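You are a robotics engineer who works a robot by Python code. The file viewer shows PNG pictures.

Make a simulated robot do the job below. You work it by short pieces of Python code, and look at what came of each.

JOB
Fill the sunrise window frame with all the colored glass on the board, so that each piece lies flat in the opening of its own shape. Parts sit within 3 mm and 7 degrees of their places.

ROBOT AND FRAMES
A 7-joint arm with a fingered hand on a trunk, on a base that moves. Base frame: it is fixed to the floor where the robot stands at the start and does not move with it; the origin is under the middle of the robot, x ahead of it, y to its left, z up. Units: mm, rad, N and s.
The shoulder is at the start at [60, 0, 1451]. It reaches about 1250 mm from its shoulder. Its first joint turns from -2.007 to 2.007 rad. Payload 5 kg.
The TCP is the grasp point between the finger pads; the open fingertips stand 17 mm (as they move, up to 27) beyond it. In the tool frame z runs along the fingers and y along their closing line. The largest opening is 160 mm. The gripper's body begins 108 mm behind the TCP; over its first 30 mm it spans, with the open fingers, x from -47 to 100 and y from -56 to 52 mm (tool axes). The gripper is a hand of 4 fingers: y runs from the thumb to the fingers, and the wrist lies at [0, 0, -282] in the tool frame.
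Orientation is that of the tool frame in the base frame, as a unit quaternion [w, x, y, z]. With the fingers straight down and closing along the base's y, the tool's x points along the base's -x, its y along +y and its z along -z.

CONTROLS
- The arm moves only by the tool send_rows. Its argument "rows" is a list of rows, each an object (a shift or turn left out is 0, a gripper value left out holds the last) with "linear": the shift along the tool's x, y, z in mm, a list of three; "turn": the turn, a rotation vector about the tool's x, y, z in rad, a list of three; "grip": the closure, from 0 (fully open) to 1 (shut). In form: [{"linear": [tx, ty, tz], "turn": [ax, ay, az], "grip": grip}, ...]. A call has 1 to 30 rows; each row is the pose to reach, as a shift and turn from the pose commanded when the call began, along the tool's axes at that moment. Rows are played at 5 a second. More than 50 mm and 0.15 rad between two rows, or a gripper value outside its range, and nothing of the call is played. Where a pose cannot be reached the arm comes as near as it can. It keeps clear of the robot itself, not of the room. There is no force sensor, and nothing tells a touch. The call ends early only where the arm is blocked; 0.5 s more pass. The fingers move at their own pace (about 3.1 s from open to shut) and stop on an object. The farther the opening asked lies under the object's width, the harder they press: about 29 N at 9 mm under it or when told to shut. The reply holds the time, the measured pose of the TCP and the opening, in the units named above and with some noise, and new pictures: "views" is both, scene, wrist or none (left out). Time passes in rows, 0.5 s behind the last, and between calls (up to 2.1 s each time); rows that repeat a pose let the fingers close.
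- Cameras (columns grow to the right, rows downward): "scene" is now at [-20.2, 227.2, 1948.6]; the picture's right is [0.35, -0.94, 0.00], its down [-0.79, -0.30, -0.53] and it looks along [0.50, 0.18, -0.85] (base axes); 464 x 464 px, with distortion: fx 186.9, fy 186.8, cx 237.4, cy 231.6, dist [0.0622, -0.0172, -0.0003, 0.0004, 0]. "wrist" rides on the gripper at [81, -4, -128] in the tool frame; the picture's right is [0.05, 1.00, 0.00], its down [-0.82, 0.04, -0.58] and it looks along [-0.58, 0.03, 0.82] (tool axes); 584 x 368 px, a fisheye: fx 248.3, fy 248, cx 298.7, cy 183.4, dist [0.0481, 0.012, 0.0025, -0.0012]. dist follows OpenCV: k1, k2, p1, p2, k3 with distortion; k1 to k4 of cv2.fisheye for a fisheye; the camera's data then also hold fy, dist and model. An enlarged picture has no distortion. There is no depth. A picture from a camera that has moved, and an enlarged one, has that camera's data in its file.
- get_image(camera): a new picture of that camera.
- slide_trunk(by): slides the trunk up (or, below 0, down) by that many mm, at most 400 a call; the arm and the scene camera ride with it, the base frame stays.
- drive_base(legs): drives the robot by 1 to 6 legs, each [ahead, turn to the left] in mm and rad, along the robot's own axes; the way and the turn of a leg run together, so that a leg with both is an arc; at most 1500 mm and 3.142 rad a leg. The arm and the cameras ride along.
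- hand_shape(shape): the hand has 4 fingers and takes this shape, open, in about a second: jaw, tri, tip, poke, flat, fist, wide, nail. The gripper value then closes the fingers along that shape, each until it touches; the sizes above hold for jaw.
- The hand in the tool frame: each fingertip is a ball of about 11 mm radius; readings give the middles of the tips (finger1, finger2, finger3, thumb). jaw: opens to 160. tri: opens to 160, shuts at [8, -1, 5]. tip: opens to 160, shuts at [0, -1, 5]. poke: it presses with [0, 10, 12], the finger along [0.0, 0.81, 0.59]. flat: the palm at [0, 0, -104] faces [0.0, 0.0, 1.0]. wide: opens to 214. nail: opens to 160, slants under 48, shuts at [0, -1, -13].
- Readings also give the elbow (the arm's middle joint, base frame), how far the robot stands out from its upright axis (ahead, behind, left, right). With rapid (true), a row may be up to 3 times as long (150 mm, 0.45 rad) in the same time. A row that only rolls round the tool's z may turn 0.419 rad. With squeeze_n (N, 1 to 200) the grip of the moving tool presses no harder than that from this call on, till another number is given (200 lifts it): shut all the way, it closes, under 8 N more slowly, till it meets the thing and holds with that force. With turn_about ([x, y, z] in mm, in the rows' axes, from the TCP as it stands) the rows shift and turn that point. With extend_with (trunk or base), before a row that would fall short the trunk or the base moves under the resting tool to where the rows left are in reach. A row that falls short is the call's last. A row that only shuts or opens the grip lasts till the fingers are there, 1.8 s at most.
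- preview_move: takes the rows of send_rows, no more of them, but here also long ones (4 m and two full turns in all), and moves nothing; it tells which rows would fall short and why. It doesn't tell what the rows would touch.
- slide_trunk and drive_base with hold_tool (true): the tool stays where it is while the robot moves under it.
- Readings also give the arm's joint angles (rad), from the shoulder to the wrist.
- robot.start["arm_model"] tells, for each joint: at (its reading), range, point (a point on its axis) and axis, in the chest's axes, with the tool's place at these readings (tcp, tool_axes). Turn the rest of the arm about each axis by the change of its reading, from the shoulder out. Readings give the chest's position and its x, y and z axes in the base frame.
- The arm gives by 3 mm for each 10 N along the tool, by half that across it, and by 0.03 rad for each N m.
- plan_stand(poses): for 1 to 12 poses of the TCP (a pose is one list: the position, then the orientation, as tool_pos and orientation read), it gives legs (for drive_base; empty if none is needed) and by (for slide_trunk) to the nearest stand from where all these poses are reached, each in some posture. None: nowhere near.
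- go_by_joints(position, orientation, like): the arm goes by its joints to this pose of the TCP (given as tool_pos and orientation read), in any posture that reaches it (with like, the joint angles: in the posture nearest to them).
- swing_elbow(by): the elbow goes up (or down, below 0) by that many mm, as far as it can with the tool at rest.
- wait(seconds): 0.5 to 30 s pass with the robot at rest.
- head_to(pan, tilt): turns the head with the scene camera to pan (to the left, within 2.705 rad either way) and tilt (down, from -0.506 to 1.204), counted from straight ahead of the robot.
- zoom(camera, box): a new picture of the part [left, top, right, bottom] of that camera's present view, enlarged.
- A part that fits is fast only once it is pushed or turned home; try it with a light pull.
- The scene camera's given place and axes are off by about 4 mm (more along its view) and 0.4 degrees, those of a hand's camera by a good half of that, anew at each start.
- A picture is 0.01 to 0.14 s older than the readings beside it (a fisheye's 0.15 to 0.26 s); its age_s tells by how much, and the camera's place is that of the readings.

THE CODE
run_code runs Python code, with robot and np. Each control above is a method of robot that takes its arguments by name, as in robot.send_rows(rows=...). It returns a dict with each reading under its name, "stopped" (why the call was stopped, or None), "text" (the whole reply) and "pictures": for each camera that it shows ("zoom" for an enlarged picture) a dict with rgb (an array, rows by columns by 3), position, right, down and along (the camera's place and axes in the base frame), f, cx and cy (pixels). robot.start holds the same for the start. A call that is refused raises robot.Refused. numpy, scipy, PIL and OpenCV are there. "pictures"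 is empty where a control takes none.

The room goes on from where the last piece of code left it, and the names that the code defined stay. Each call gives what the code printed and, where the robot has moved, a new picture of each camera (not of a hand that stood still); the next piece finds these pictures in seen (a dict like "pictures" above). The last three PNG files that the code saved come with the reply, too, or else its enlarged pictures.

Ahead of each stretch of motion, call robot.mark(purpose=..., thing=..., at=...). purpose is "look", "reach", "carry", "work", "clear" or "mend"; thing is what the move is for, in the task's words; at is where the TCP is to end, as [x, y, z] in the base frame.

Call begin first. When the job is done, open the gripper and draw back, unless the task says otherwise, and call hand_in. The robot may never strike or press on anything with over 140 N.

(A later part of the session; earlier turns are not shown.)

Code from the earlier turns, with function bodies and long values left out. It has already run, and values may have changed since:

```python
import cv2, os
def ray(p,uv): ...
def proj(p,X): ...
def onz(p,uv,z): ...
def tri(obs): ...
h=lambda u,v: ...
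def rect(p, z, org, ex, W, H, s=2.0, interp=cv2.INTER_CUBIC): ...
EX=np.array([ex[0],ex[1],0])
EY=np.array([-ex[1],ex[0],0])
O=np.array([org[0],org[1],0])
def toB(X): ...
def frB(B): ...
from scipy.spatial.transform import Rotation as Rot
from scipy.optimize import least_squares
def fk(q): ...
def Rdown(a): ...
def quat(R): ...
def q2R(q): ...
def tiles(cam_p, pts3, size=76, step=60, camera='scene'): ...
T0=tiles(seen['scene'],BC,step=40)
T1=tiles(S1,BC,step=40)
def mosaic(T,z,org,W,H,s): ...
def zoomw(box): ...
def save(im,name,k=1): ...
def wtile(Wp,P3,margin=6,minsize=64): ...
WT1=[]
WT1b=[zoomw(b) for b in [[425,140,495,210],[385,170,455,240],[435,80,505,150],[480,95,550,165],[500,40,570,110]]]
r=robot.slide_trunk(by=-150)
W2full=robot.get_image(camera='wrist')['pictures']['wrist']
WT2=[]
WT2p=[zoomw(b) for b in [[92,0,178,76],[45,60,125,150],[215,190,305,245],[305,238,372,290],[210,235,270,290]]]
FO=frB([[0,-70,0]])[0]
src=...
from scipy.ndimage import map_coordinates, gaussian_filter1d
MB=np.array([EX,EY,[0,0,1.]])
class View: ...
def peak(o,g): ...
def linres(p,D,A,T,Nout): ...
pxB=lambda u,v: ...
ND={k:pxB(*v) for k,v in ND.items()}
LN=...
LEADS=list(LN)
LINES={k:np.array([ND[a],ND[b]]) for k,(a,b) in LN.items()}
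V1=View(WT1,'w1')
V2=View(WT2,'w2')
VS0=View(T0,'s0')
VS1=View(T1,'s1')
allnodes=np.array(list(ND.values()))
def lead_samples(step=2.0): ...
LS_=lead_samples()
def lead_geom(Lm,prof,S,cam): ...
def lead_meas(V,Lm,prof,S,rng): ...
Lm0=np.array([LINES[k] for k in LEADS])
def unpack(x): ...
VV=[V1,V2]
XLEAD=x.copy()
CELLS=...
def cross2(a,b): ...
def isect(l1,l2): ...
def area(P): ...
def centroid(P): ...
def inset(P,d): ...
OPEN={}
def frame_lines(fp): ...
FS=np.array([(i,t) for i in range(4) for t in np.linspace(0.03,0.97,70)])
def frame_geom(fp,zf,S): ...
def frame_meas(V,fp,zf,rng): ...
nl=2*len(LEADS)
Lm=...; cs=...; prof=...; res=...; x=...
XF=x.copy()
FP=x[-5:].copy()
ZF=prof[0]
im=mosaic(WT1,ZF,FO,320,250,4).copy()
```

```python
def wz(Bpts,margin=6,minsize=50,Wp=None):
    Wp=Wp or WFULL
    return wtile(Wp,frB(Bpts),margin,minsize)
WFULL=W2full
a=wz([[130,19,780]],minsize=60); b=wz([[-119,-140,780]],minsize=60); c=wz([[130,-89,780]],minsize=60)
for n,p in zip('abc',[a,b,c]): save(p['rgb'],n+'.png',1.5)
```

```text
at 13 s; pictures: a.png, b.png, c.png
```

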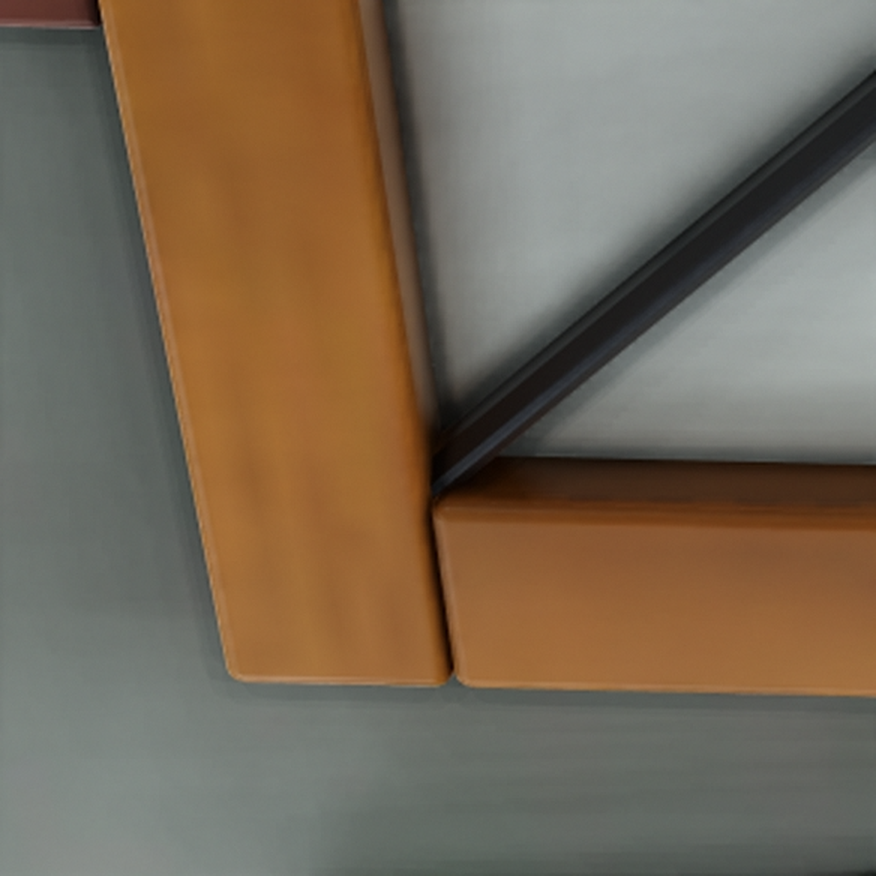

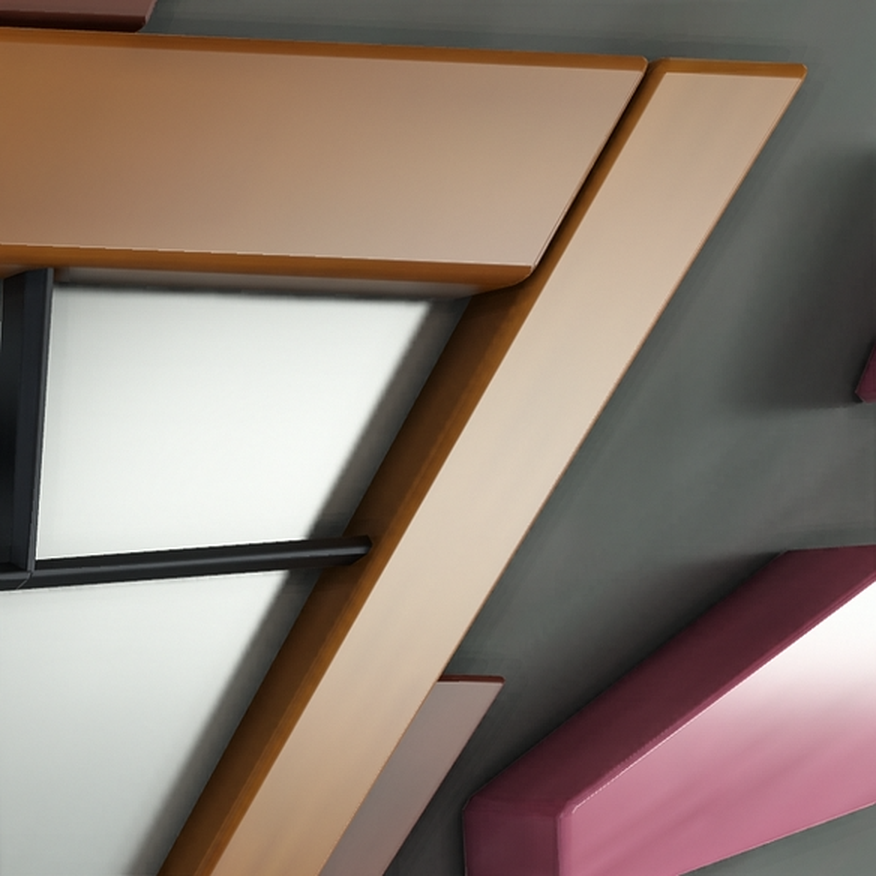

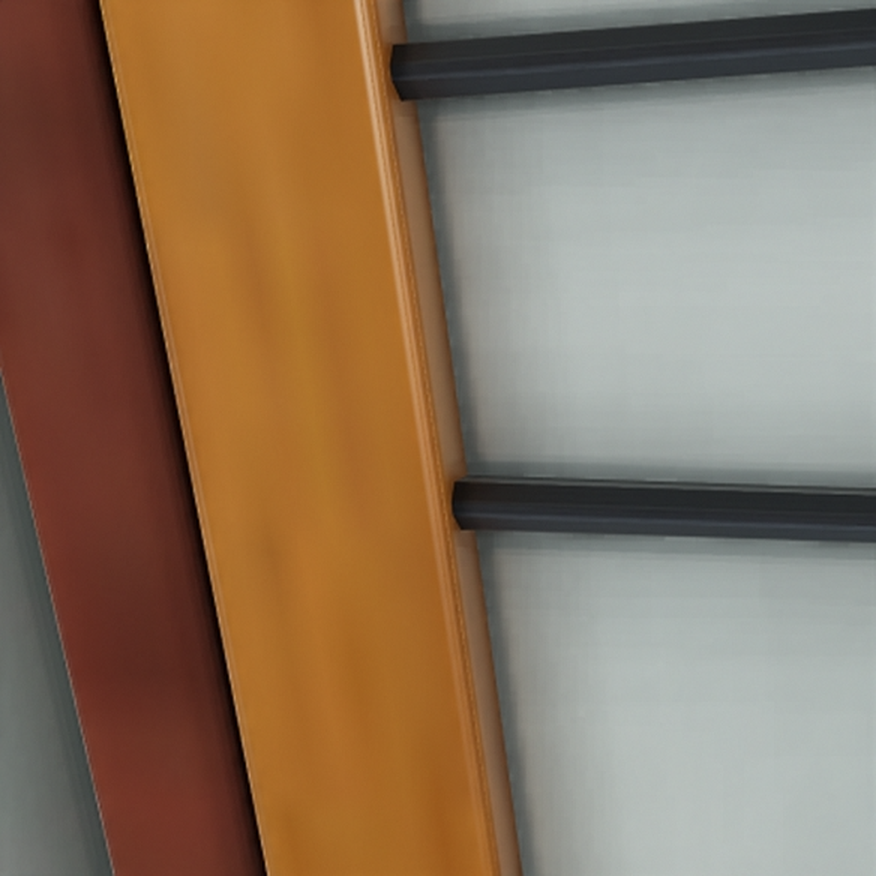

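```python
def frame_meas(V,fp,zf,rng):
    X,T,N=frame_geom(fp,zf,FS); idx=[];D=[]
    vis=((V.p-X)*N).sum(1)>0.08*(V.p[2]-zf)
    for k,q in enumerate(V.profiles(X,T,N,rng)):
        if q is None or not vis[k]: continue
        i,uv,nn,o,col,sc=q; y=-(col[:,0]-col[:,2])/(col.sum(1)+20)*300
        g=gaussian_filter1d(y,1.5,order=1); e,s_,j=peak(o,g)
        if e is None or s_<2.5 or np.ptp(col[-1])>25 or col[-1].mean()<60 or y[j+5:].min()<-25: continue
        idx.append(k); D.append(V.cray(i,uv+nn*e))
    return np.array(idx),np.array(D)
x=XF.copy(); x[-1]=179.5
for it,rng in enumerate([1.5,1.0,0.8]):
    Lm,prof,cs=unpack(x[:-5])
    for V,c in zip(VV,cs): V.set(c)
    ME=[lead_meas(V,Lm,prof,LS_,rng) for V in VV]; MF=[frame_meas(V,x[-5:],prof[0],rng) for V in VV]
    s=least_squares(res,x,loss='soft_l1',x_scale='jac'); x=s.x
    Lm,prof,cs=unpack(x[:-5]); print([len(m[0]) for m in ME+MF],[float(np.round(np.median(np.abs(r))*0.1,3)) for r in res(x,True)],np.round(prof,2),np.round(cs,4).tolist(),np.round(x[-5:],4).tolist())
R_=res(x,True)
for (jf,_),r_ in zip(MF,[R_[1],R_[3]]): print([(int((FS[jf,0]==i).sum()),float(np.round(np.median(r_[FS[jf,0]==i])*0.1,2))) for i in range(4)])
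XF=x.copy(); FP=x[-5:].copy(); PROF=prof.copy(); ZF=prof[0]; LM=Lm.copy()
for k,l in zip(LEADS,Lm): LINES[k]=l.copy()
for k,l in zip(['FB','FR','FT','FL'],frame_lines(FP)): LINES[k]=l.copy()
for k,ls in CELLS.items():
    P=np.array([isect(LINES[ls[i-1]],LINES[ls[i]]) for i in range(len(ls))])
    OPEN[k]=inset(P,[0 if l[0]=='F' else 1.5 for l in ls])
CEN={k:centroid(P) for k,P in OPEN.items()}
# scene view: correct its pose on the leads
def fit_view(V,rngs=(3,1.5,1.0),prior=(4,4,4,.007,.007,.007),x0=None,S=None,verbose=True):
    S=LS_ if S is None else S
    c=np.zeros(6) if x0 is None else np.array(x0,float)
    for rng in rngs:
        V.set(c); idx,D=lead_meas(V,LM,PROF,S,rng)
        def rs(c):
            V.set(c); X,T,N=lead_geom(LM,PROF,S[idx],V.p); return np.r_[linres(V.p,D@V.R,X,T,N)/0.15,c/np.array(prior)]
        s=least_squares(rs,c,loss='soft_l1',x_scale=np.array(prior)); c=s.x
    V.set(c)
    if verbose: print(V.name,len(idx),np.round(np.median(np.abs(s.fun[:-6]))*0.15,3),np.round(c,4).tolist())
    return c
im=mosaic(T0,793,O,920,460,2); save(im,'top.png')
```

```text
[931, 679, 140, 149] [0.02, 0.034, 0.017, 0.016] [780.11   1.51   0.     3.68   1.47] [[-0.0001, 0.0002, 0.0, 0.0011, -0.0003, -0.0], [-0.3139, -0.0007, 0.0081, -0.0007, 0.0002, 0.0029]] [5.638, -70.7716, -0.0004, 249.0733, 179.4325]
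[930, 713, 152, 161] [0.02, 0.039, 0.016, 0.017] [780.2    1.51   0.     3.65   1.47] [[-0.0001, -0.0001, -0.0, 0.0008, -0.0006, 0.0], [-0.2223, -0.1204, 0.0067, -0.0006, 0.0001, 0.0029]] [5.7748, -70.8871, -0.0003, 248.9417, 179.3486]
[932, 723, 155, 159] [0.021, 0.037, 0.016, 0.017] [780.2    1.51   0.     3.66   1.47] [[-0.0001, -0.0001, -0.0, 0.0008, -0.0006, 0.0], [-0.21, -0.1225, 0.0067, -0.0006, 0.0001, 0.0029]] [5.7828, -70.8831, -0.0003, 248.9373, 179.3359]
[(12, 0.0), (16, 0.03), (65, -0.01), (62, -0.03)]
numpy/_core/fromnumeric.py:3860: RuntimeWarning: Mean of empty slice.
  return _methods._mean(a, axis=axis, dtype=dtype,
numpy/_core/_methods.py:144: RuntimeWarning: invalid value encountered in scalar divide
  ret = ret.dtype.type(ret / rcount)
[(0, nan), (56, -0.01), (49, 0.02), (54, 0.01)]
at 13 s; pictures: top.png
```

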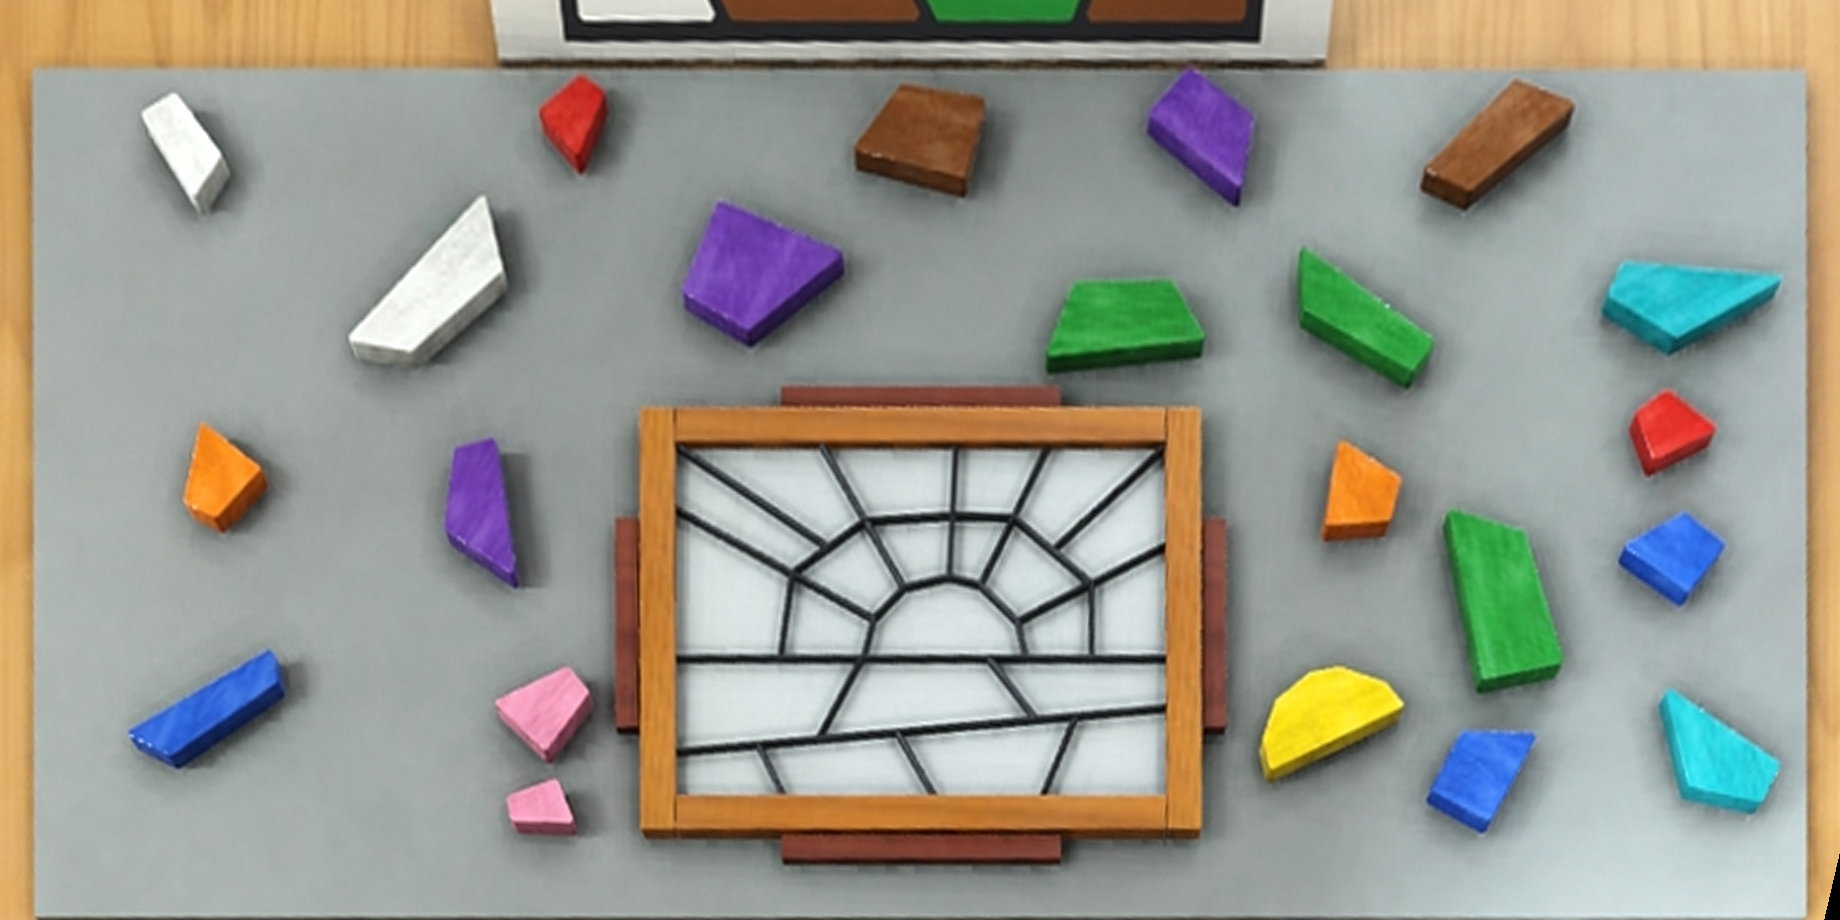

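```python
cS0=fit_view(VS0,x0=[5.3,0,0,0,0,0]); cS1=fit_view(VS1,x0=[4.5,0,0,0,0,0])
def vrect(V,z,cx,cy,W,H,s,th=0):
    u=(np.arange(int(W*s))-(int(W*s)-1)/2)/s; v=-(np.arange(int(H*s))-(int(H*s)-1)/2)/s
    U,Vv=np.meshgrid(u,v); X=np.stack([cx+U*np.cos(th)-Vv*np.sin(th),cy+U*np.sin(th)+Vv*np.cos(th),0*U+z],-1).reshape(-1,3)
    out=np.zeros((*U.shape,3),np.uint8); best=np.zeros(U.shape)
    front=((X-V.p)@V.R[2]>1).reshape(U.shape)
    for i,t in enumerate(V.tiles):
        uv=V.px(i,X).reshape(*U.shape,2).astype(np.float32); Hh,Ww=t['rgb'].shape[:2]
        m=np.minimum(np.minimum(uv[...,0],Ww-1-uv[...,0]),np.minimum(uv[...,1],Hh-1-uv[...,1]))*front
        m=np.where(m>0,np.minimum(m,60)+t['f']*0.02,0); k=m>best
        if k.any(): out[k]=cv2.remap(t['rgb'],uv[...,0],uv[...,1],cv2.INTER_LINEAR)[k]; best=np.maximum(best,m)
    return out
def R2(a): return np.array([[np.cos(a),-np.sin(a)],[np.sin(a),np.cos(a)]])
ZB=777.; TH=14.
top=vrect(VS0,ZB+TH,0,0,920,460,2).astype(float)
sat=(top.max(2)-top.min(2))/(top.max(2)+1)
mask=((sat>0.22)|(top.min(2)>188)).astype(np.uint8)
mask=cv2.morphologyEx(mask,cv2.MORPH_OPEN,np.ones((3,3)))
n,lab,st,ce=cv2.connectedComponentsWithStats(mask)
SHAPE0={k:inset(OPEN[k],1.2)-CEN[k] for k in OPEN}
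blobs=[]
for i in range(1,n):
    if 800<st[i,4]<18000 and st[i,2]<200 and st[i,3]<200 and not (610<ce[i,0]<1250 and ce[i,1]>380):
        b=np.array([(ce[i,0]-919.5)/2,-(ce[i,1]-459.5)/2]); pts=np.argwhere(lab==i)[:,::-1]
        hull=cv2.convexHull(np.float32(np.c_[(pts[:,0]-919.5)/2,-(pts[:,1]-459.5)/2]))
        col=top[lab==i].mean(0); out=[]
        sh=(VS0.p[:2]-b)*TH/(VS0.p[2]-ZB); ha=cv2.contourArea(hull); hc=centroid(hull[:,0].astype(float))
        for k,P in SHAPE0.items():
            for mir in [1,-1]:
                bst=(0,)
                for a in np.radians(np.arange(0,360,3)):
                    Q=(P*[mir,1])@R2(a).T; Hq=cv2.convexHull(np.float32(np.r_[Q,Q+sh])); off=hc-centroid(Hq[:,0].astype(float)); Hq=Hq+np.float32(off)
                    ia,_=cv2.intersectConvexConvex(hull,Hq); iou=ia/(ha+cv2.contourArea(Hq)-ia)
                    if iou>bst[0]: bst=(iou,k,mir,a,off)
                out.append(bst)
        out.sort(key=lambda t:-t[0]); blobs.append((b,col,out))
        print(np.round(b),np.round(col),[(round(float(o[0]),3),o[1],o[2],int(np.degrees(o[3]))) for o in out[:3]])
print(len(blobs))
```

```text
s0 1111 0.178 [-0.0114, 2.9436, 9.7007, -0.0023, -0.0037, -0.0019]
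s1 1133 0.164 [1.3583, 6.8752, 10.6577, -0.0053, -0.0019, -0.0015]
[-42. 228.] [76. 51. 37.] [(0.135, 'blueL', -1, 141), (0.135, 'blueL', 1, 219), (0.128, 'pinkT', 1, 318)]
[ 49. 227.] [36. 79. 43.] [(0.169, 'pinkT', -1, 45), (0.169, 'pinkT', 1, 312), (0.159, 'redR', 1, 312)]
[130. 228.] [72. 48. 35.] [(0.135, 'pinkT', -1, 42), (0.135, 'pinkT', 1, 309), (0.131, 'blueL', 1, 228)]
[-167.  177.] [165.  51.  45.] [(0.9, 'redR', 1, 219), (0.858, 'redT', -1, 252), (0.854, 'redT', 1, 123)]
[297. 166.] [125.  83.  53.] [(0.939, 'brownL', 1, 39), (0.859, 'greenR', 1, 216), (0.807, 'tealR', 1, 357)]
[  8. 168.] [109.  67.  39.] [(0.973, 'brownR', 1, 345), (0.836, 'purpleT', -1, 168), (0.809, 'brownR', -1, 345)]
[-366.  167.] [245. 248. 243.] [(0.82, 'redR', -1, 147), (0.79, 'whiteB', 1, 300), (0.785, 'redR', 1, 93)]
[-238.   95.] [239. 243. 236.] [(0.876, 'greenR', -1, 45), (0.869, 'blueL', -1, 12), (0.857, 'greenR', 1, 45)]
[-77. 100.] [100.  63. 153.] [(0.962, 'purpleL', 1, 246), (0.894, 'purpleL', -1, 309), (0.741, 'brownR', 1, 150)]
[227.  76.] [ 51. 139.  64.] [(0.937, 'greenR', 1, 324), (0.863, 'brownL', 1, 150), (0.835, 'greenR', -1, 324)]
[391.  87.] [ 47. 164. 173.] [(0.911, 'tealL', 1, 210), (0.826, 'sun', 1, 177), (0.826, 'sun', -1, 177)]
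[108.  74.] [ 47. 129.  59.] [(0.952, 'greenB', 1, 180), (0.923, 'greenB', -1, 192), (0.867, 'sun', -1, 6)]
[383.  21.] [192.  59.  54.] [(0.928, 'redT', 1, 204), (0.866, 'redT', -1, 324), (0.845, 'redR', 1, 297)]
[-346.   -4.] [204. 121.  42.] [(0.887, 'orangeL', 1, 288), (0.883, 'pinkL', -1, 45), (0.878, 'orangeR', 1, 117)]
[-215.  -19.] [109.  69. 162.] [(0.936, 'purpleR', 1, 234), (0.905, 'tealR', -1, 141), (0.839, 'purpleT', -1, 273)]
[227. -11.] [205. 121.  44.] [(0.89, 'orangeR', 1, 123), (0.87, 'orangeR', -1, 39), (0.847, 'blueT', 1, 84)]
[299. -66.] [ 56. 155.  72.] [(0.944, 'greenL', 1, 102), (0.837, 'greenL', -1, 288), (0.743, 'whiteM', -1, 291)]
[386. -42.] [ 60. 109. 208.] [(0.896, 'blueT', 1, 144), (0.867, 'orangeR', 1, 177), (0.854, 'blueT', -1, 29)]
[-351. -120.] [ 51.  89. 173.] [(0.922, 'blueL', 1, 63), (0.892, 'greenR', 1, 33), (0.874, 'blueL', -1, 357)]
[ 210. -123.] [213. 195.  39.] [(0.901, 'greenB', -1, 210), (0.899, 'greenB', 1, 201), (0.898, 'sun', 1, 24)]
[-182. -120.] [210. 136. 162.] [(0.956, 'pinkL', 1, 54), (0.92, 'orangeL', -1, 177), (0.886, 'pinkL', -1, 210)]
[ 407. -144.] [ 55. 196. 207.] [(0.905, 'tealR', 1, 105), (0.863, 'sun', 1, 147), (0.858, 'sun', -1, 147)]
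[ 288. -152.] [ 62. 111. 212.] [(0.884, 'blueR', 1, 330), (0.843, 'purpleT', 1, 234), (0.814, 'brownR', -1, 66)]
[-185. -170.] [203. 132. 157.] [(0.92, 'pinkT', 1, 294), (0.806, 'pinkT', -1, 270), (0.798, 'redR', -1, 201)]
24
at 13 s; pictures: none, as the robot has not moved
```

```python
src2=r'''
def piece_samples(k,step=2.0,cut=3.0):
    P=SHAPE0[k]; S=[]
    for i in range(len(P)):
        L=np.linalg.norm(P[(i+1)%len(P)]-P[i]); n=max(3,int((L-2*cut)/step))
        S+=[(i,t/L) for t in np.linspace(cut,L-cut,n)]
    return np.array(S)
def piece_geom(k,Rp,tp,S,cam,cl,th,which=None):
    """Rp,tp: piece frame (origin = opening's centroid at the piece's underside). which: 0 bottom,1 top, None = silhouette"""
    P=inset(OPEN[k],cl)-CEN[k]; i=S[:,0].astype(int); a=P[i]; b=P[(i+1)%len(P)]
    x=a+(b-a)*S[:,1:2]; t=(b-a)/np.linalg.norm(b-a,axis=1,keepdims=True); n=np.c_[t[:,1],-t[:,0]]
    c=(cam-tp)@Rp; facing=((c[:2]-x)*n).sum(1)>0
    z=np.where(facing,0,th) if which is None else np.broadcast_to(which*th,(len(S),))
    return np.c_[x,z]@Rp.T+tp,np.c_[t,0*z]@Rp.T,np.c_[n,0*z]@Rp.T,facing
def Rz(a): return Rot.from_rotvec([0,0,a]).as_matrix()
HUE=dict(purple=(100,60,160),blue=(45,95,205),teal=(40,180,190),pink=(210,125,155),orange=(215,120,30),red=(190,45,40),sun=(220,195,25),green=(45,145,60),brown=(120,72,40),white=(240,240,240))
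def hue(k): return np.array(HUE[[h_ for h_ in HUE if k.startswith(h_)][0]],float)
def piece_meas(V,k,Rp,tp,S,cl,th,rng):
    X,T,N,fc=piece_geom(k,Rp,tp,S,V.p,cl,th); idx=[];D=[]
    hv=hue(k)-hue(k).mean(); white=k.startswith('white')
    if not white: hv/=np.linalg.norm(hv)
    for m,q in enumerate(V.profiles(X,T,N,rng)):
        if q is None: continue
        i,uv,nn,o,col,sc=q
        y=-col.mean(1) if white else -(col@hv)/np.sqrt(col.mean(1)+25)*11
        g=gaussian_filter1d(y,2.0,order=1); e,s_,j=peak(o,g)
        if e is None or s_<1.6: continue
        ci=col[max(j-7,0)]; co=col[min(j+8,len(o)-1)]
        if not white:
            cc=ci-ci.mean()
            if cc@hv<0.85*np.linalg.norm(cc) or cc@hv<14 or co@hv>0.5*(cc@hv): continue
        elif np.ptp(ci)>35 or ci.mean()<90: continue
        idx.append(m); D.append(V.cray(i,uv+nn*e))
    return np.array(idx,int),np.array(D).reshape(-1,3)
def draw_piece(im,V,i,k,Rp,tp,cl,th,col=(255,0,255),sc=1):
    P=inset(OPEN[k],cl)-CEN[k]
    for z in [0,th]:
        uv=(V.px(i,np.c_[P,np.full(len(P),z)]@Rp.T+tp)+0.5)*sc-0.5
        cv2.polylines(im,[np.int32(uv*16)],True,col,1,cv2.LINE_AA,4)
'''
exec(src2)
ASG={(-167,177):'redR',(297,166):'brownL',(8,168):'brownR',(-366,167):'whiteB',(-238,95):'whiteM',(-77,100):'purpleL',(227,76):'greenR',(391,87):'tealL',(108,74):'greenB',(383,21):'redT',(-346,-4):'orangeL',(-215,-19):'purpleR',(227,-11):'orangeR',(299,-66):'greenL',(386,-42):'blueT',(-351,-120):'blueL',(210,-123):'sun',(-182,-120):'pinkL',(407,-144):'tealR',(288,-152):'blueR',(-185,-170):'pinkT'}
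POSE={}
for b,col,out in blobs:
    for q,k in ASG.items():
        if np.linalg.norm(b-q)<3:
            o=[o for o in out if o[1]==k and o[2]==1][0]; POSE[k]=np.r_[o[4],o[3]]
POSE['purpleT']=np.array([148,175,np.radians(138)])
POSE['whiteM']=np.array([-238,98,np.radians(222)])
im=vrect(VS0,ZB+TH,0,0,920,460,2).copy()
for k,p in POSE.items():
    Q=SHAPE0[k]@R2(p[2]).T+p[:2]; cv2.polylines(im,[np.int32(np.c_[Q[:,0]*2+919.5,459.5-Q[:,1]*2]*16)],True,(255,0,255),1,cv2.LINE_AA,4)
save(im,'top.png')
```

```text
at 13 s; pictures: top.png
```

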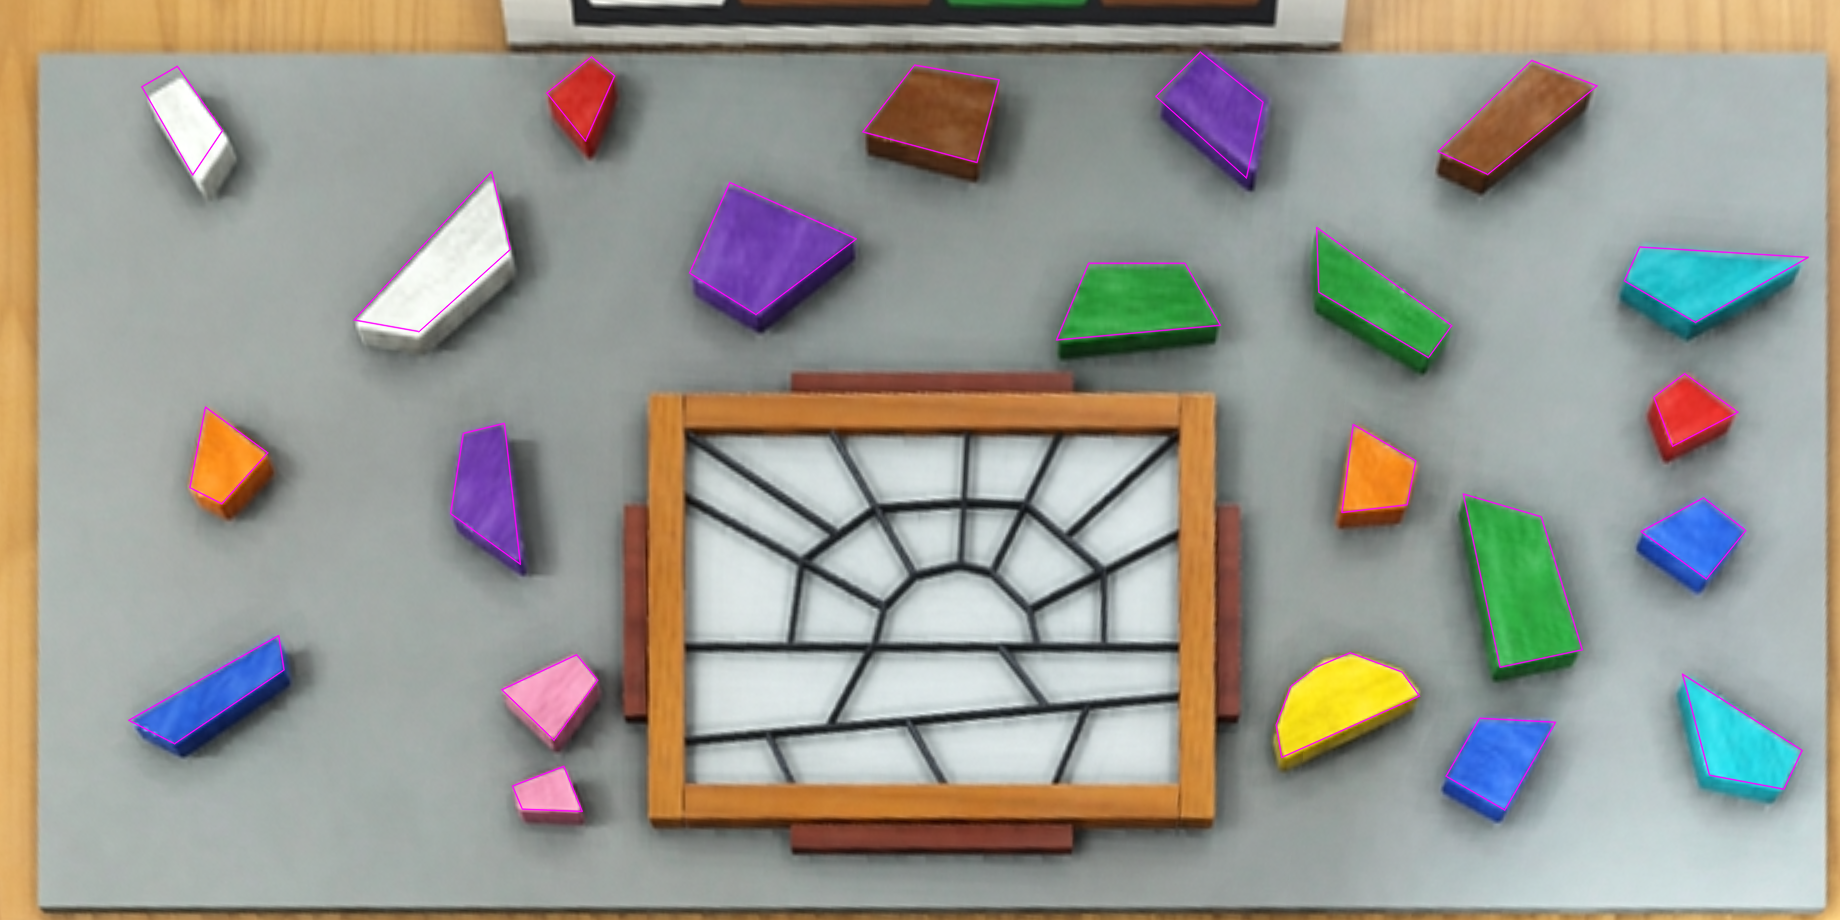

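```python
V1b=View(WT1+WT1b[:4],'w1b'); V2b=View(WT2+WT2p,'w2b')
print([tuple(t['position']) for t in WT1b][:2],WT1[0]['position'])
KS=list(POSE); PS={k:piece_samples(k) for k in KS}
V1x=View(WT1,'w1'); V1y=View(WT1b[:4],'w1y')
VW=[V1x,V2b,VS0,VS1]
csx=unpack(XF[:-5])[2]
c0=np.array([csx[0],csx[1],cS0,cS1])
PRI=np.array([[.01,.01,.01,.005,.005,.0001],[.5,.5,.5,.005,.005,.005],[6,6,8,.007,.007,.007],[6,6,8,.007,.007,.007]])
SIG=[0.15,0.15,0.4,0.4]
x=np.r_[np.concatenate([POSE[k] for k in KS]),1.2,TH,ZB,c0.ravel()]; nk=3*len(KS)
from scipy.sparse import lil_matrix
for it,rng in enumerate([3.0,2.0,1.3,1.0]):
    cl,th,zb=x[nk:nk+3]; cs=x[nk+3:].reshape(-1,6); MP=[]; ML=[]
    for vi,(V,c) in enumerate(zip(VW,cs)):
        V.set(c); ML.append(lead_meas(V,LM,PROF,LS_[::3],1.0))
        for ki,k in enumerate(KS):
            p=x[3*ki:3*ki+3]; idx,D=piece_meas(V,k,Rz(p[2]),np.r_[p[:2],zb],PS[k],cl,th,rng)
            if len(idx)>8: MP.append((vi,ki,idx,D))
    def res2(x,split=False):
        cl,th,zb=x[nk:nk+3]; cs=x[nk+3:].reshape(-1,6); R=[]
        for V,c in zip(VW,cs): V.set(c)
        for vi,ki,idx,D in MP:
            V=VW[vi]; k=KS[ki]; p=x[3*ki:3*ki+3]; X,T,N,_=piece_geom(k,Rz(p[2]),np.r_[p[:2],zb],PS[k][idx],V.p,cl,th); R.append(linres(V.p,D@V.R,X,T,N)/SIG[vi])
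        if split: return R
        for vi,(idx,D) in enumerate(ML):
            V=VW[vi]; X,T,N=lead_geom(LM,PROF,LS_[::3][idx],V.p); R.append(linres(V.p,D@V.R,X,T,N)/SIG[vi]*1.7)
        return np.concatenate(R+[(cs/PRI).ravel()])
    r0=res2(x); sp=lil_matrix((len(r0),len(x)),dtype=int); o=0
    for vi,ki,idx,D in MP:
        sp[o:o+len(idx),3*ki:3*ki+3]=1; sp[o:o+len(idx),nk:nk+3]=1; sp[o:o+len(idx),nk+3+6*vi:nk+9+6*vi]=1; o+=len(idx)
    sp[o:,nk+3:]=1
    s=least_squares(res2,x,loss='soft_l1',x_scale='jac',max_nfev=12); x=s.x
    print(np.round(x[nk:nk+3],2),np.round(x[nk+3:].reshape(-1,6),4).tolist(),round(float(np.median(np.abs(s.fun))),2))
R_=res2(x,True)
for ki,k in enumerate(KS):
    POSE[k]=x[3*ki:3*ki+3].copy()
    print(k,np.round(POSE[k][:2],1),round(np.degrees(POSE[k][2]),1),[(vi,len(idx),float(np.round(np.median(r)*SIG[vi],2)),float(np.round(np.median(np.abs(r))*SIG[vi],2))) for (vi,kj,idx,D),r in zip(MP,R_) if kj==ki])
CL,TH,ZB=x[nk:nk+3]; XP=x.copy()
```

```text
[(np.float64(574.0), np.float64(448.5), np.float64(1141.4)), (np.float64(574.0), np.float64(448.5), np.float64(1141.4))] [ 574.   448.5 1141.3]
[  1.21  13.05 776.53] [[0.007, 0.0009, 0.1001, 0.0007, -0.0006, -0.0001], [-0.241, -0.1861, 0.3252, -0.0004, -0.0004, 0.0029], [-0.019, 3.2064, 9.1117, -0.0023, -0.0037, -0.0019], [1.4054, 7.0026, 10.19, -0.0053, -0.002, -0.0017]] 0.67
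[  1.16  12.97 776.23] [[-0.0007, -0.0015, 0.0005, 0.0008, -0.0006, -0.0], [-0.35, -0.2973, 0.0823, 0.0002, -0.0006, 0.0029], [-0.0378, 3.3913, 8.3104, -0.0021, -0.0038, -0.0019], [-0.0822, 5.5425, 7.8849, -0.0035, -0.0031, -0.0021]] 0.61
[  1.12  12.89 776.26] [[-0.0015, -0.0017, 0.0009, 0.0008, -0.0006, 0.0], [-0.3595, -0.2887, 0.0979, 0.0001, -0.0007, 0.0028], [-0.6908, 3.6894, 8.4615, -0.0023, -0.0042, -0.0021], [0.4662, 5.2088, 7.9215, -0.0033, -0.0027, -0.002]] 0.56
[  1.11  12.88 776.26] [[-0.0013, -0.002, 0.001, 0.0008, -0.0006, 0.0], [-0.3613, -0.2889, 0.1006, 0.0001, -0.0007, 0.0028], [-0.7375, 3.6348, 8.4387, -0.0023, -0.0042, -0.0021], [0.6129, 4.9278, 7.8142, -0.0031, -0.0026, -0.0019]] 0.57
redR [-168.8  183.1] 220.5 [(2, 41, -0.17, 0.21), (3, 41, -0.16, 0.16)]
brownL [298.1 172.3] 39.3 [(0, 49, -0.08, 0.08), (2, 85, -0.71, 0.71), (3, 82, -0.6, 0.6)]
brownR [  8.9 174.5] 345.3 [(0, 80, -0.1, 0.12), (1, 78, 0.0, 0.07), (2, 80, -0.6, 0.6), (3, 50, -0.52, 0.52)]
whiteB [-369.4  174.3] 301.7 [(2, 47, -0.76, 0.76), (3, 47, -0.33, 0.42)]
whiteM [-237.9   96.5] 221.5 [(2, 102, -0.02, 0.1), (3, 100, 0.01, 0.08)]
purpleL [-78.6 105.8] 247.5 [(0, 96, 0.03, 0.04), (2, 96, -0.05, 0.06), (3, 96, -0.07, 0.1)]
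greenR [227.9  81.9] 324.7 [(0, 85, -0.04, 0.05), (2, 85, -0.33, 0.33), (3, 71, -0.34, 0.34)]
tealL [391.8  92.2] 208.5 [(0, 70, -0.1, 0.1), (2, 91, -0.27, 0.27), (3, 45, -0.32, 0.35)]
greenB [108.   79.7] 181.1 [(0, 90, -0.12, 0.14), (1, 90, 0.02, 0.05), (2, 90, -0.53, 0.53), (3, 90, -0.51, 0.51)]
redT [385.2  25.8] 202.8 [(0, 44, 0.05, 0.05), (2, 44, -0.13, 0.13)]
orangeL [-348.7    1.2] 286.7 [(0, 52, 0.1, 0.11), (2, 52, -0.0, 0.12), (3, 52, 0.05, 0.1)]
purpleR [-216.3  -14.2] 235.5 [(0, 69, 0.09, 0.1), (2, 74, -0.1, 0.14), (3, 73, 0.2, 0.24)]
orangeR [227.9  -6.9] 120.5 [(0, 55, 0.14, 0.14), (2, 55, -0.0, 0.14), (3, 55, -0.16, 0.18)]
greenL [300.1 -61.5] 101.7 [(0, 106, 0.0, 0.05), (1, 106, 0.04, 0.09), (2, 106, -0.29, 0.29), (3, 73, -0.32, 0.37)]
blueT [388.5 -37.2] 144.7 [(0, 53, 0.03, 0.03), (1, 37, 0.05, 0.05), (2, 53, -0.16, 0.16)]
blueL [-354.1 -116.4] 63.4 [(0, 82, 0.11, 0.11), (2, 83, -0.12, 0.12), (3, 83, -0.03, 0.08)]
sun [ 209.7 -119.4] 25.5 [(0, 68, 0.19, 0.19), (1, 68, 0.08, 0.08), (2, 70, -0.0, 0.23), (3, 70, -0.34, 0.56)]
pinkL [-183.8 -116.1] 54.3 [(0, 46, 0.2, 0.2), (2, 52, 0.44, 0.44), (3, 52, 0.41, 0.41)]
tealR [ 409.1 -140. ] 103.7 [(0, 77, -0.08, 0.08), (2, 77, -0.14, 0.14)]
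blueR [ 289.5 -148.1] 331.7 [(0, 63, 0.1, 0.1), (1, 9, 0.2, 0.2), (2, 63, 0.14, 0.16), (3, 16, -0.33, 0.39)]
pinkT [-185.7 -165.7] 293.3 [(0, 30, 0.17, 0.17), (2, 33, 0.4, 0.4), (3, 33, 0.36, 0.36)]
purpleT [151.  177.3] 140.3 [(0, 72, 0.07, 0.07), (1, 72, 0.13, 0.13), (2, 72, -0.07, 0.12), (3, 14, -0.01, 0.07)]
at 13 s; pictures: none, as the robot has not moved
```

```python
src3=r'''
from scipy.spatial.transform import Slerp
LOG=[]
def tool_B(r):
    return toB(np.array(r['tool_pos'],float))[0], MB@q2R(r['orientation'])
def heading(R): 
    a=np.degrees(np.arctan2(R[1,1],R[0,1])); return a+360 if a<-75 else a
def RdB(adeg): return Rdown(np.radians(adeg))
def mark(purpose,thing,pB): robot.mark(purpose=purpose,thing=thing,at=[float(round(v,1)) for v in frB([pB])[0]])
def play(poses,grips=None,cur=None,**kw):
    """poses: list of (p,R) in board coordinates, relative to cur (default: the last reading)"""
    global LAST
    p0,R0=cur if cur is not None else tool_B(LAST)
    rows=[]
    for i,(p,R) in enumerate(poses):
        row=dict(linear=[float(v) for v in R0.T@(np.array(p)-p0)],turn=[float(v) for v in Rot.from_matrix(R0.T@R).as_rotvec()])
        if grips is not None and grips[i] is not None: row['grip']=float(grips[i])
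        rows.append(row)
    r=robot.send_rows(rows=rows,**kw); LAST=r; LOG.append((poses[-1],{k:v for k,v in r.items() if k!='pictures'}))
    p,R=tool_B(r); e=Rot.from_matrix(R@poses[-1][1].T).as_rotvec()
    print('t',r['t'],'n',len(rows),'at',np.round(p,1),'hd',round(heading(R),1),'err',np.round(p-poses[-1][0],1),np.round(e,3),'open',r['opening'],'tips',r['fingertips'][1],r['fingertips'][3],'STOP '+str(r['stopped']) if r['stopped'] else '')
    return r
def smooth(u): u=np.clip(u,0,1); return u*u*(3-2*u)
def arc(p0,R0,p1,a1,zc=None,R1=None,vmax=42,wmax=0.14,nmin=3,rise=0.0,fall=0.0):
    """flowing path from (p0,R0) to p1 with heading a1; rises to zc first, sinks last"""
    a0=heading(R0); p0=np.array(p0,float); p1=np.array(p1,float)
    R1=RdB(a1) if R1 is None else R1
    t0=Rot.from_matrix(RdB(a0).T@R0).as_rotvec(); t1=Rot.from_matrix(RdB(a1).T@R1).as_rotvec()
    def trap(u,r=0.22):
        u=np.clip(u,0,1); v=1/(1-r)
        return v*u*u/(2*r) if u<r else (1-v*(1-u)**2/(2*r) if u>1-r else v*(u-r/2))
    for n in range(nmin,61):
        out=[]; i0=rise; i1=n-fall
        if i1-i0<1: continue
        for i in range(1,n+1):
            s=trap((i-i0)/(i1-i0)); p=p0+(p1-p0)*s
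            if zc is not None:
                up=smooth(i/min(n/2,rise+2.0)); dn=smooth((n-i)/min(n/2,fall+3.0))
                p[2]=p0[2]+(zc-p0[2])*up if i<n/2 else p1[2]+(zc-p1[2])*dn
            out.append((p,RdB(a0+(a1-a0)*s)@Rot.from_rotvec(t0+(t1-t0)*s).as_matrix()))
        ch=[(p0,R0)]+out
        if all(np.linalg.norm(b[0]-a[0])<=vmax and Rot.from_matrix(a[1].T@b[1]).magnitude()<=wmax for a,b in zip(ch,ch[1:])): return out
def line(p0,R0,p1,R1,n):
    sl=Slerp([0,1],Rot.from_matrix([R0,R1])); return [(np.array(p0)+(np.array(p1)-p0)*i/n,sl(i/n).as_matrix()) for i in range(1,n+1)]
def g_of(w): return float(np.clip(1-w/160,0,1))
'''
exec(src3)
def widths(k,cl=1.0):
    P=inset(OPEN[k],cl)-CEN[k]; out=[]
    for a in range(0,180,1):
        d=np.array([np.cos(np.radians(a)),np.sin(np.radians(a))]); hs=[]
        for sg in [1,-1]:
            for i in range(len(P)):
                A=P[i];E=P[(i+1)%len(P)]-A; den=cross2(d*sg,E)
                if abs(den)<1e-9: continue
                t=cross2(A,E)/den; u=cross2(A,d*sg)/den
                if t>0 and 0<=u<=1:
                    n=np.array([E[1],-E[0]])/np.linalg.norm(E); hs.append((t,np.degrees(np.arccos(np.clip(n@d*sg,-1,1))),min(u,1-u)*np.linalg.norm(E),CELLS[k][i])); break
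        out.append((a,hs[0][0]+hs[1][0],max(hs[0][1],hs[1][1]),min(hs[0][2],hs[1][2]),hs[0][3],hs[1][3]))
    return out
for k in OPEN:
    W_=widths(k); best={}
    for w in W_:
        key=tuple(sorted(w[4:]))
        if key not in best or w[2]<best[key][2]: best[key]=w
    print(k,[(w[0],round(w[1]),round(w[2]),round(w[3]),w[4],w[5]) for w in best.values() if w[2]<28])
```

```text
purpleL [(176, 54, 4, 13, 'FL', 'g0'), (76, 55, 15, 17, 'r1o', 'H')]
blueL [(59, 20, 3, 29, 'd1', 'r1o'), (153, 77, 27, 5, 'FL', 'g1')]
tealL [(43, 36, 13, 3, 'r2o', 'd1'), (73, 32, 17, 9, 'FT', 'd1')]
purpleT [(13, 51, 17, 9, 'r3o', 'r2o'), (92, 33, 2, 16, 'FT', 'g2')]
blueT [(166, 34, 12, 11, 'r3o', 'r4o'), (89, 32, 1, 9, 'FT', 'g3')]
tealR [(143, 34, 11, 8, 'r4o', 'd2'), (67, 52, 23, 0, 'FT', 'g4'), (111, 35, 21, 5, 'FT', 'd2')]
purpleR [(160, 36, 28, 0, 'd2', 'FR'), (25, 56, 25, 2, 'FR', 'g4'), (125, 29, 8, 13, 'd2', 'r5o')]
blueR [(0, 34, 0, 12, 'FR', 'g5'), (103, 42, 14, 11, 'r5o', 'H')]
pinkL [(169, 38, 4, 7, 'g0', 's0'), (76, 28, 15, 15, 'r1i', 'H')]
orangeL [(46, 30, 16, 13, 'r2i', 'r1i'), (130, 37, 5, 6, 'g1', 's1')]
redT [(14, 29, 17, 10, 'r3i', 'r2i'), (98, 29, 5, 7, 'g2', 's2')]
pinkT [(165, 19, 12, 10, 'r3i', 'r4i'), (89, 28, 1, 3, 'g3', 's3')]
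orangeR [(48, 33, 2, 10, 'g4', 's4'), (135, 35, 19, 14, 'r4i', 'r5i')]
redR [(6, 31, 6, 5, 'g5', 's5'), (103, 24, 14, 11, 'r5i', 'H')]
sun [(179, 69, 14, 1, 's0', 's5'), (90, 35, 1, 4, 's3', 'H'), (102, 35, 12, 0, 's2', 'H')]
greenL [(166, 77, 14, 9, 'FL', 'm1'), (93, 39, 3, 30, 'H', 'SL')]
whiteM [(93, 31, 3, 29, 'H', 'SL')]
greenR [(15, 72, 23, 1, 'FR', 'm2'), (93, 24, 3, 26, 'H', 'SL')]
whiteB [(13, 45, 13, 5, 'n1', 'FL'), (93, 23, 3, 17, 'SL', 'FB')]
brownL [(25, 62, 5, 0, 'n2', 'n1'), (93, 29, 3, 25, 'SL', 'FB')]
greenB [(4, 67, 27, 17, 'n3', 'n2'), (93, 35, 3, 23, 'SL', 'FB')]
brownR [(169, 50, 12, 14, 'n3', 'FR'), (93, 41, 3, 17, 'SL', 'FB')]
at 13 s; pictures: none, as the robot has not moved
```

```python
print(np.round(OPEN['sun'],1).tolist()); print({k:np.round(LINES[k],1).tolist() for k in ['s0','s1','s2','s3','s4','s5']})
print({LEADS[i]:int((LS_[:,0]==i).sum()) for i in range(len(LEADS))})
V1.set(csx[0]); im=vrect(V1,ZF,15,-60,130,90,9).copy()
for k,P in OPEN.items():
    cv2.polylines(im,[np.int32(np.c_[(P[:,0]-15)*9+584.5,404.5-(P[:,1]+60)*9]*16)],True,(255,0,0),1,cv2.LINE_AA,4)
save(im,'m1.png')
```

```text
[[-21.4, -87.2], [57.0, -87.1], [53.6, -70.8], [33.2, -50.9], [13.7, -50.5], [-1.8, -54.2], [-16.8, -69.4]]
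{'s0': [[-23.4, -88.7], [-18.3, -69.1]], 's1': [[-18.5, -69.0], [-2.8, -53.2]], 's2': [[-2.9, -53.0], [19.8, -47.5]], 's3': [[19.6, -49.1], [37.2, -49.4]], 's4': [[36.5, -52.0], [54.7, -69.8]], 's5': [[54.9, -69.6], [58.9, -88.6]]}
{'H': 178, 'SL': 178, 'm1': 36, 'm2': 26, 'n1': 18, 'n2': 28, 'n3': 32, 'd1': 82, 'd2': 66, 'r1i': 36, 'r1o': 54, 'r2i': 26, 'r2o': 32, 'r3i': 18, 'r3o': 24, 'r4i': 28, 'r4o': 28, 'r5i': 28, 'r5o': 30, 'g0': 32, 's0': 10, 'g1': 22, 's1': 12, 'g2': 34, 's2': 10, 'g3': 18, 's3': 4, 'g4': 26, 's4': 14, 'g5': 24, 's5': 8}
at 13 s; pictures: m1.png
```

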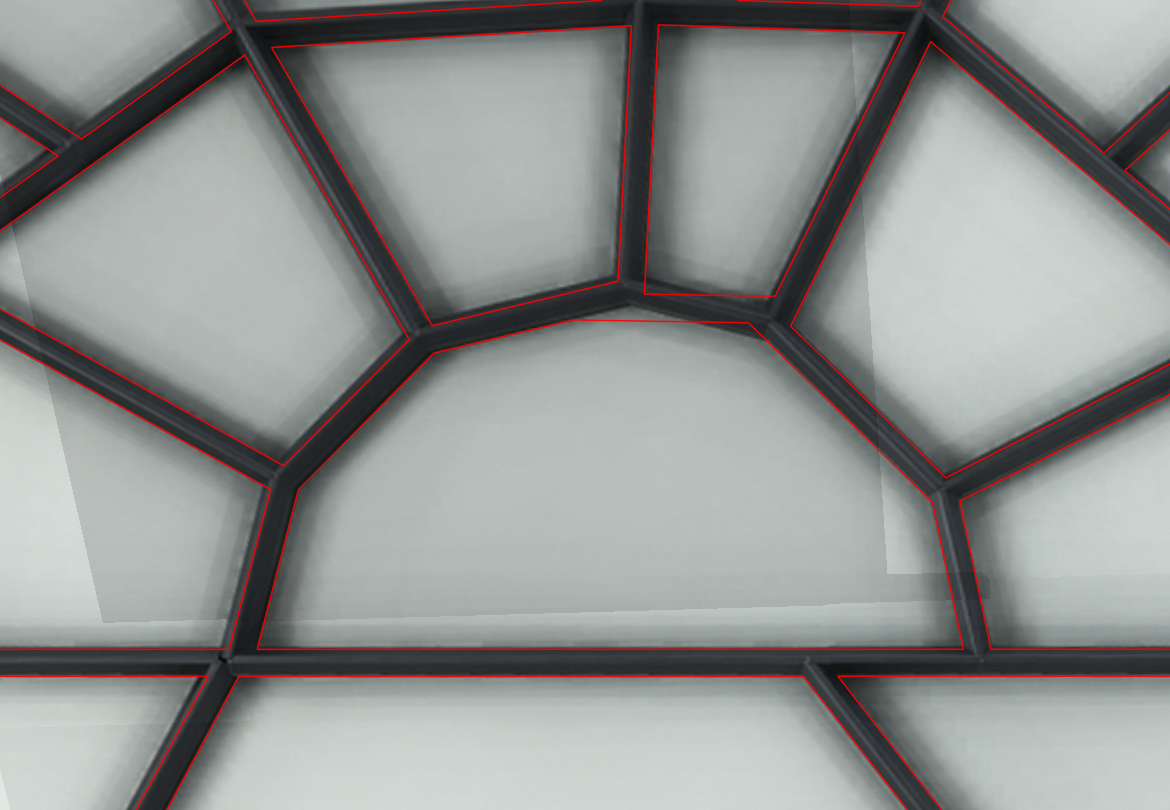

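```python
LINES['s3']=np.array([isect(LINES['s2'],LINES['r3i']),isect(LINES['s4'],LINES['r4i'])])
Lm0=np.array([LINES[k] for k in LEADS]); allnodes=np.vstack([Lm0[:,0],Lm0[:,1]])
S=[]
for li,k in enumerate(LEADS):
    a,b=LINES[k]; L=np.linalg.norm(b-a)
    for t in np.arange(3,L-3,1.0 if L<26 else 2.0):
        if np.linalg.norm(allnodes-(a+(b-a)*t/L),axis=1).min()>4.5: S+=[(li,t/L,1),(li,t/L,-1)]
LS_=np.array(S); print(len(LS_))
x=XF.copy(); x[:nl]=0
for it,rng in enumerate([0.8,0.6]):
    Lm,prof,cs=unpack(x[:-5])
    for V,c in zip(VV,cs): V.set(c)
    ME=[lead_meas(V,Lm,prof,LS_,rng) for V in VV]; MF=[frame_meas(V,x[-5:],prof[0],rng) for V in VV]
    x=least_squares(res,x,loss='soft_l1',x_scale='jac').x
    Lm,prof,cs=unpack(x[:-5]); print([len(m[0]) for m in ME+MF],[float(np.round(np.median(np.abs(r))*0.1,3)) for r in res(x,True)],np.round(prof,2),np.round(x[-5:],3).tolist(),np.abs(x[:nl]).max())
XF=x.copy(); FP=x[-5:].copy(); PROF=prof.copy(); ZF=prof[0]; LM=Lm.copy()
for k,l in zip(LEADS,Lm): LINES[k]=l.copy()
for k,l in zip(['FB','FR','FT','FL'],frame_lines(FP)): LINES[k]=l.copy()
for k,ls in CELLS.items():
    P=np.array([isect(LINES[ls[i-1]],LINES[ls[i]]) for i in range(len(ls))])
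    OPEN[k]=inset(P,[0 if l[0]=='F' else 1.5 for l in ls])
CEN={k:centroid(P) for k,P in OPEN.items()}; SHAPE0={k:inset(OPEN[k],1.1)-CEN[k] for k in OPEN}; PS={k:piece_samples(k) for k in KS}
print(np.round(OPEN['sun'],1).tolist())
for k in ['sun','pinkT']:
    p=POSE[k].copy()
    for rng in [1.5,1.0]:
        M=[(V,sg)+piece_meas(V,k,Rz(p[2]),np.r_[p[:2],ZB],PS[k],CL,TH,rng) for V,sg in zip(VW,SIG)]; M=[m for m in M if len(m[2])>8]
        s=least_squares(lambda p:np.concatenate([linres(V.p,D@V.R,*piece_geom(k,Rz(p[2]),np.r_[p[:2],ZB],PS[k][idx],V.p,CL,TH)[:3])/sg for V,sg,idx,D in M]),p,loss='soft_l1'); p=s.x
    print(k,np.round(POSE[k],2),np.round(p,2),np.median(np.abs(s.fun))); POSE[k]=p
LAST=r if False else None
```

```text
1368
[1064, 815, 156, 159] [0.02, 0.037, 0.018, 0.018] [780.21   1.51   0.     3.66   1.47] [5.79, -70.878, -0.0, 248.937, 179.333] 0.25078367023415954
[1066, 824, 153, 155] [0.02, 0.039, 0.018, 0.019] [780.22   1.52   0.     3.64   1.47] [5.794, -70.87, -0.0, 248.927, 179.327] 0.21958206414603607
[[-21.4, -87.1], [57.1, -87.1], [53.5, -70.7], [35.0, -52.6], [19.9, -49.0], [-1.8, -54.2], [-16.8, -69.4]]
sun [ 209.72 -119.4     0.44] [ 209.66 -119.37    0.44] 0.7679726280038679
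pinkT [-185.66 -165.68    5.12] [-185.75 -165.8     5.12] 1.0687944740607236
at 13 s; pictures: none, as the robot has not moved
```

```python
LAST=dict(tool_pos=[647.0,484.7,864.2],orientation=[-0.001,-0.2,0.98,0.001])
def grasp_pt(k,ax,off=0.0):
    """middle of the two contact points on the line at axis angle ax, shifted by off across the axis; and the width"""
    P=inset(OPEN[k],1.0)-CEN[k]; d=np.array([np.cos(np.radians(ax)),np.sin(np.radians(ax))]); o=off*np.array([-d[1],d[0]]); ts=[]
    for i in range(len(P)):
        A=P[i]-o;E=P[(i+1)%len(P)]-P[i]; den=cross2(d,E)
        if abs(den)<1e-9: continue
        t=cross2(A,E)/den; u=cross2(A,d)/den
        if 0<=u<=1: ts.append(t)
    return o+d*(max(ts)+min(ts))/2,max(ts)-min(ts)
k='orangeR'; g,w=grasp_pt(k,48); pB=np.r_[POSE[k][:2]+R2(POSE[k][2])@g,830]; hd=48+np.degrees(POSE[k][2]); print(g,w,pB,hd)
p0,R0=tool_B(LAST); path=arc(p0,R0,pB,hd,vmax=24); print(len(path))
mark('reach','orange glass piece',[*pB[:2],790])
r=play(path,[g_of(44)]*len(path)); print(r['text'])
```

```text
[-1.3091097  -1.45391361] 33.138106680159574 [229.82019081  -7.2444524  830.        ] 168.4544838719975
9
t 16.3 n 9 at [233.1  -8.9 826.5] hd 168.4 err [ 3.3 -1.7 -3.5] [ 0.002 -0.001 -0.001] open 45.9 tips [0.4, 30.9, -11.6] [-0.1, -35.9, -12.6] 
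t: 16.3
tool_pos: [739.5, 345.5, 826.5]
orientation: [0.001, -0.111, 0.994, 0.0]
opening: 45.9
shape: nail
fingertips: [[29.8, 121.8, -12.0], [0.4, 30.9, -11.6], [-30.0, 120.5, -12.4], [-0.1, -35.9, -12.6]]
joint angles: [0.504, 1.021, 0.18, 1.84, -0.429, 0.321, -1.386]
elbow: [578.2, 263.4, 1527.7]
joints allow a turn about the tool's z of: [5.76, -2.269]
trunk travel left (down, up): [-656.0, 334.0]
robot x, y, heading: [72.6, 273.2, 0.408]
stands out: [707.0, 310.0, 354.0, 350.0]
chest position: [63.6, 297.4, 1303.8]
chest axes: [[0.9186, 0.3952, -0.0002], [-0.3951, 0.9184, -0.0208], [-0.008, 0.0192, 0.9998]]
head pan, tilt: [-0.36, 1.056]
at 16 s; pictures: scene, wrist
```

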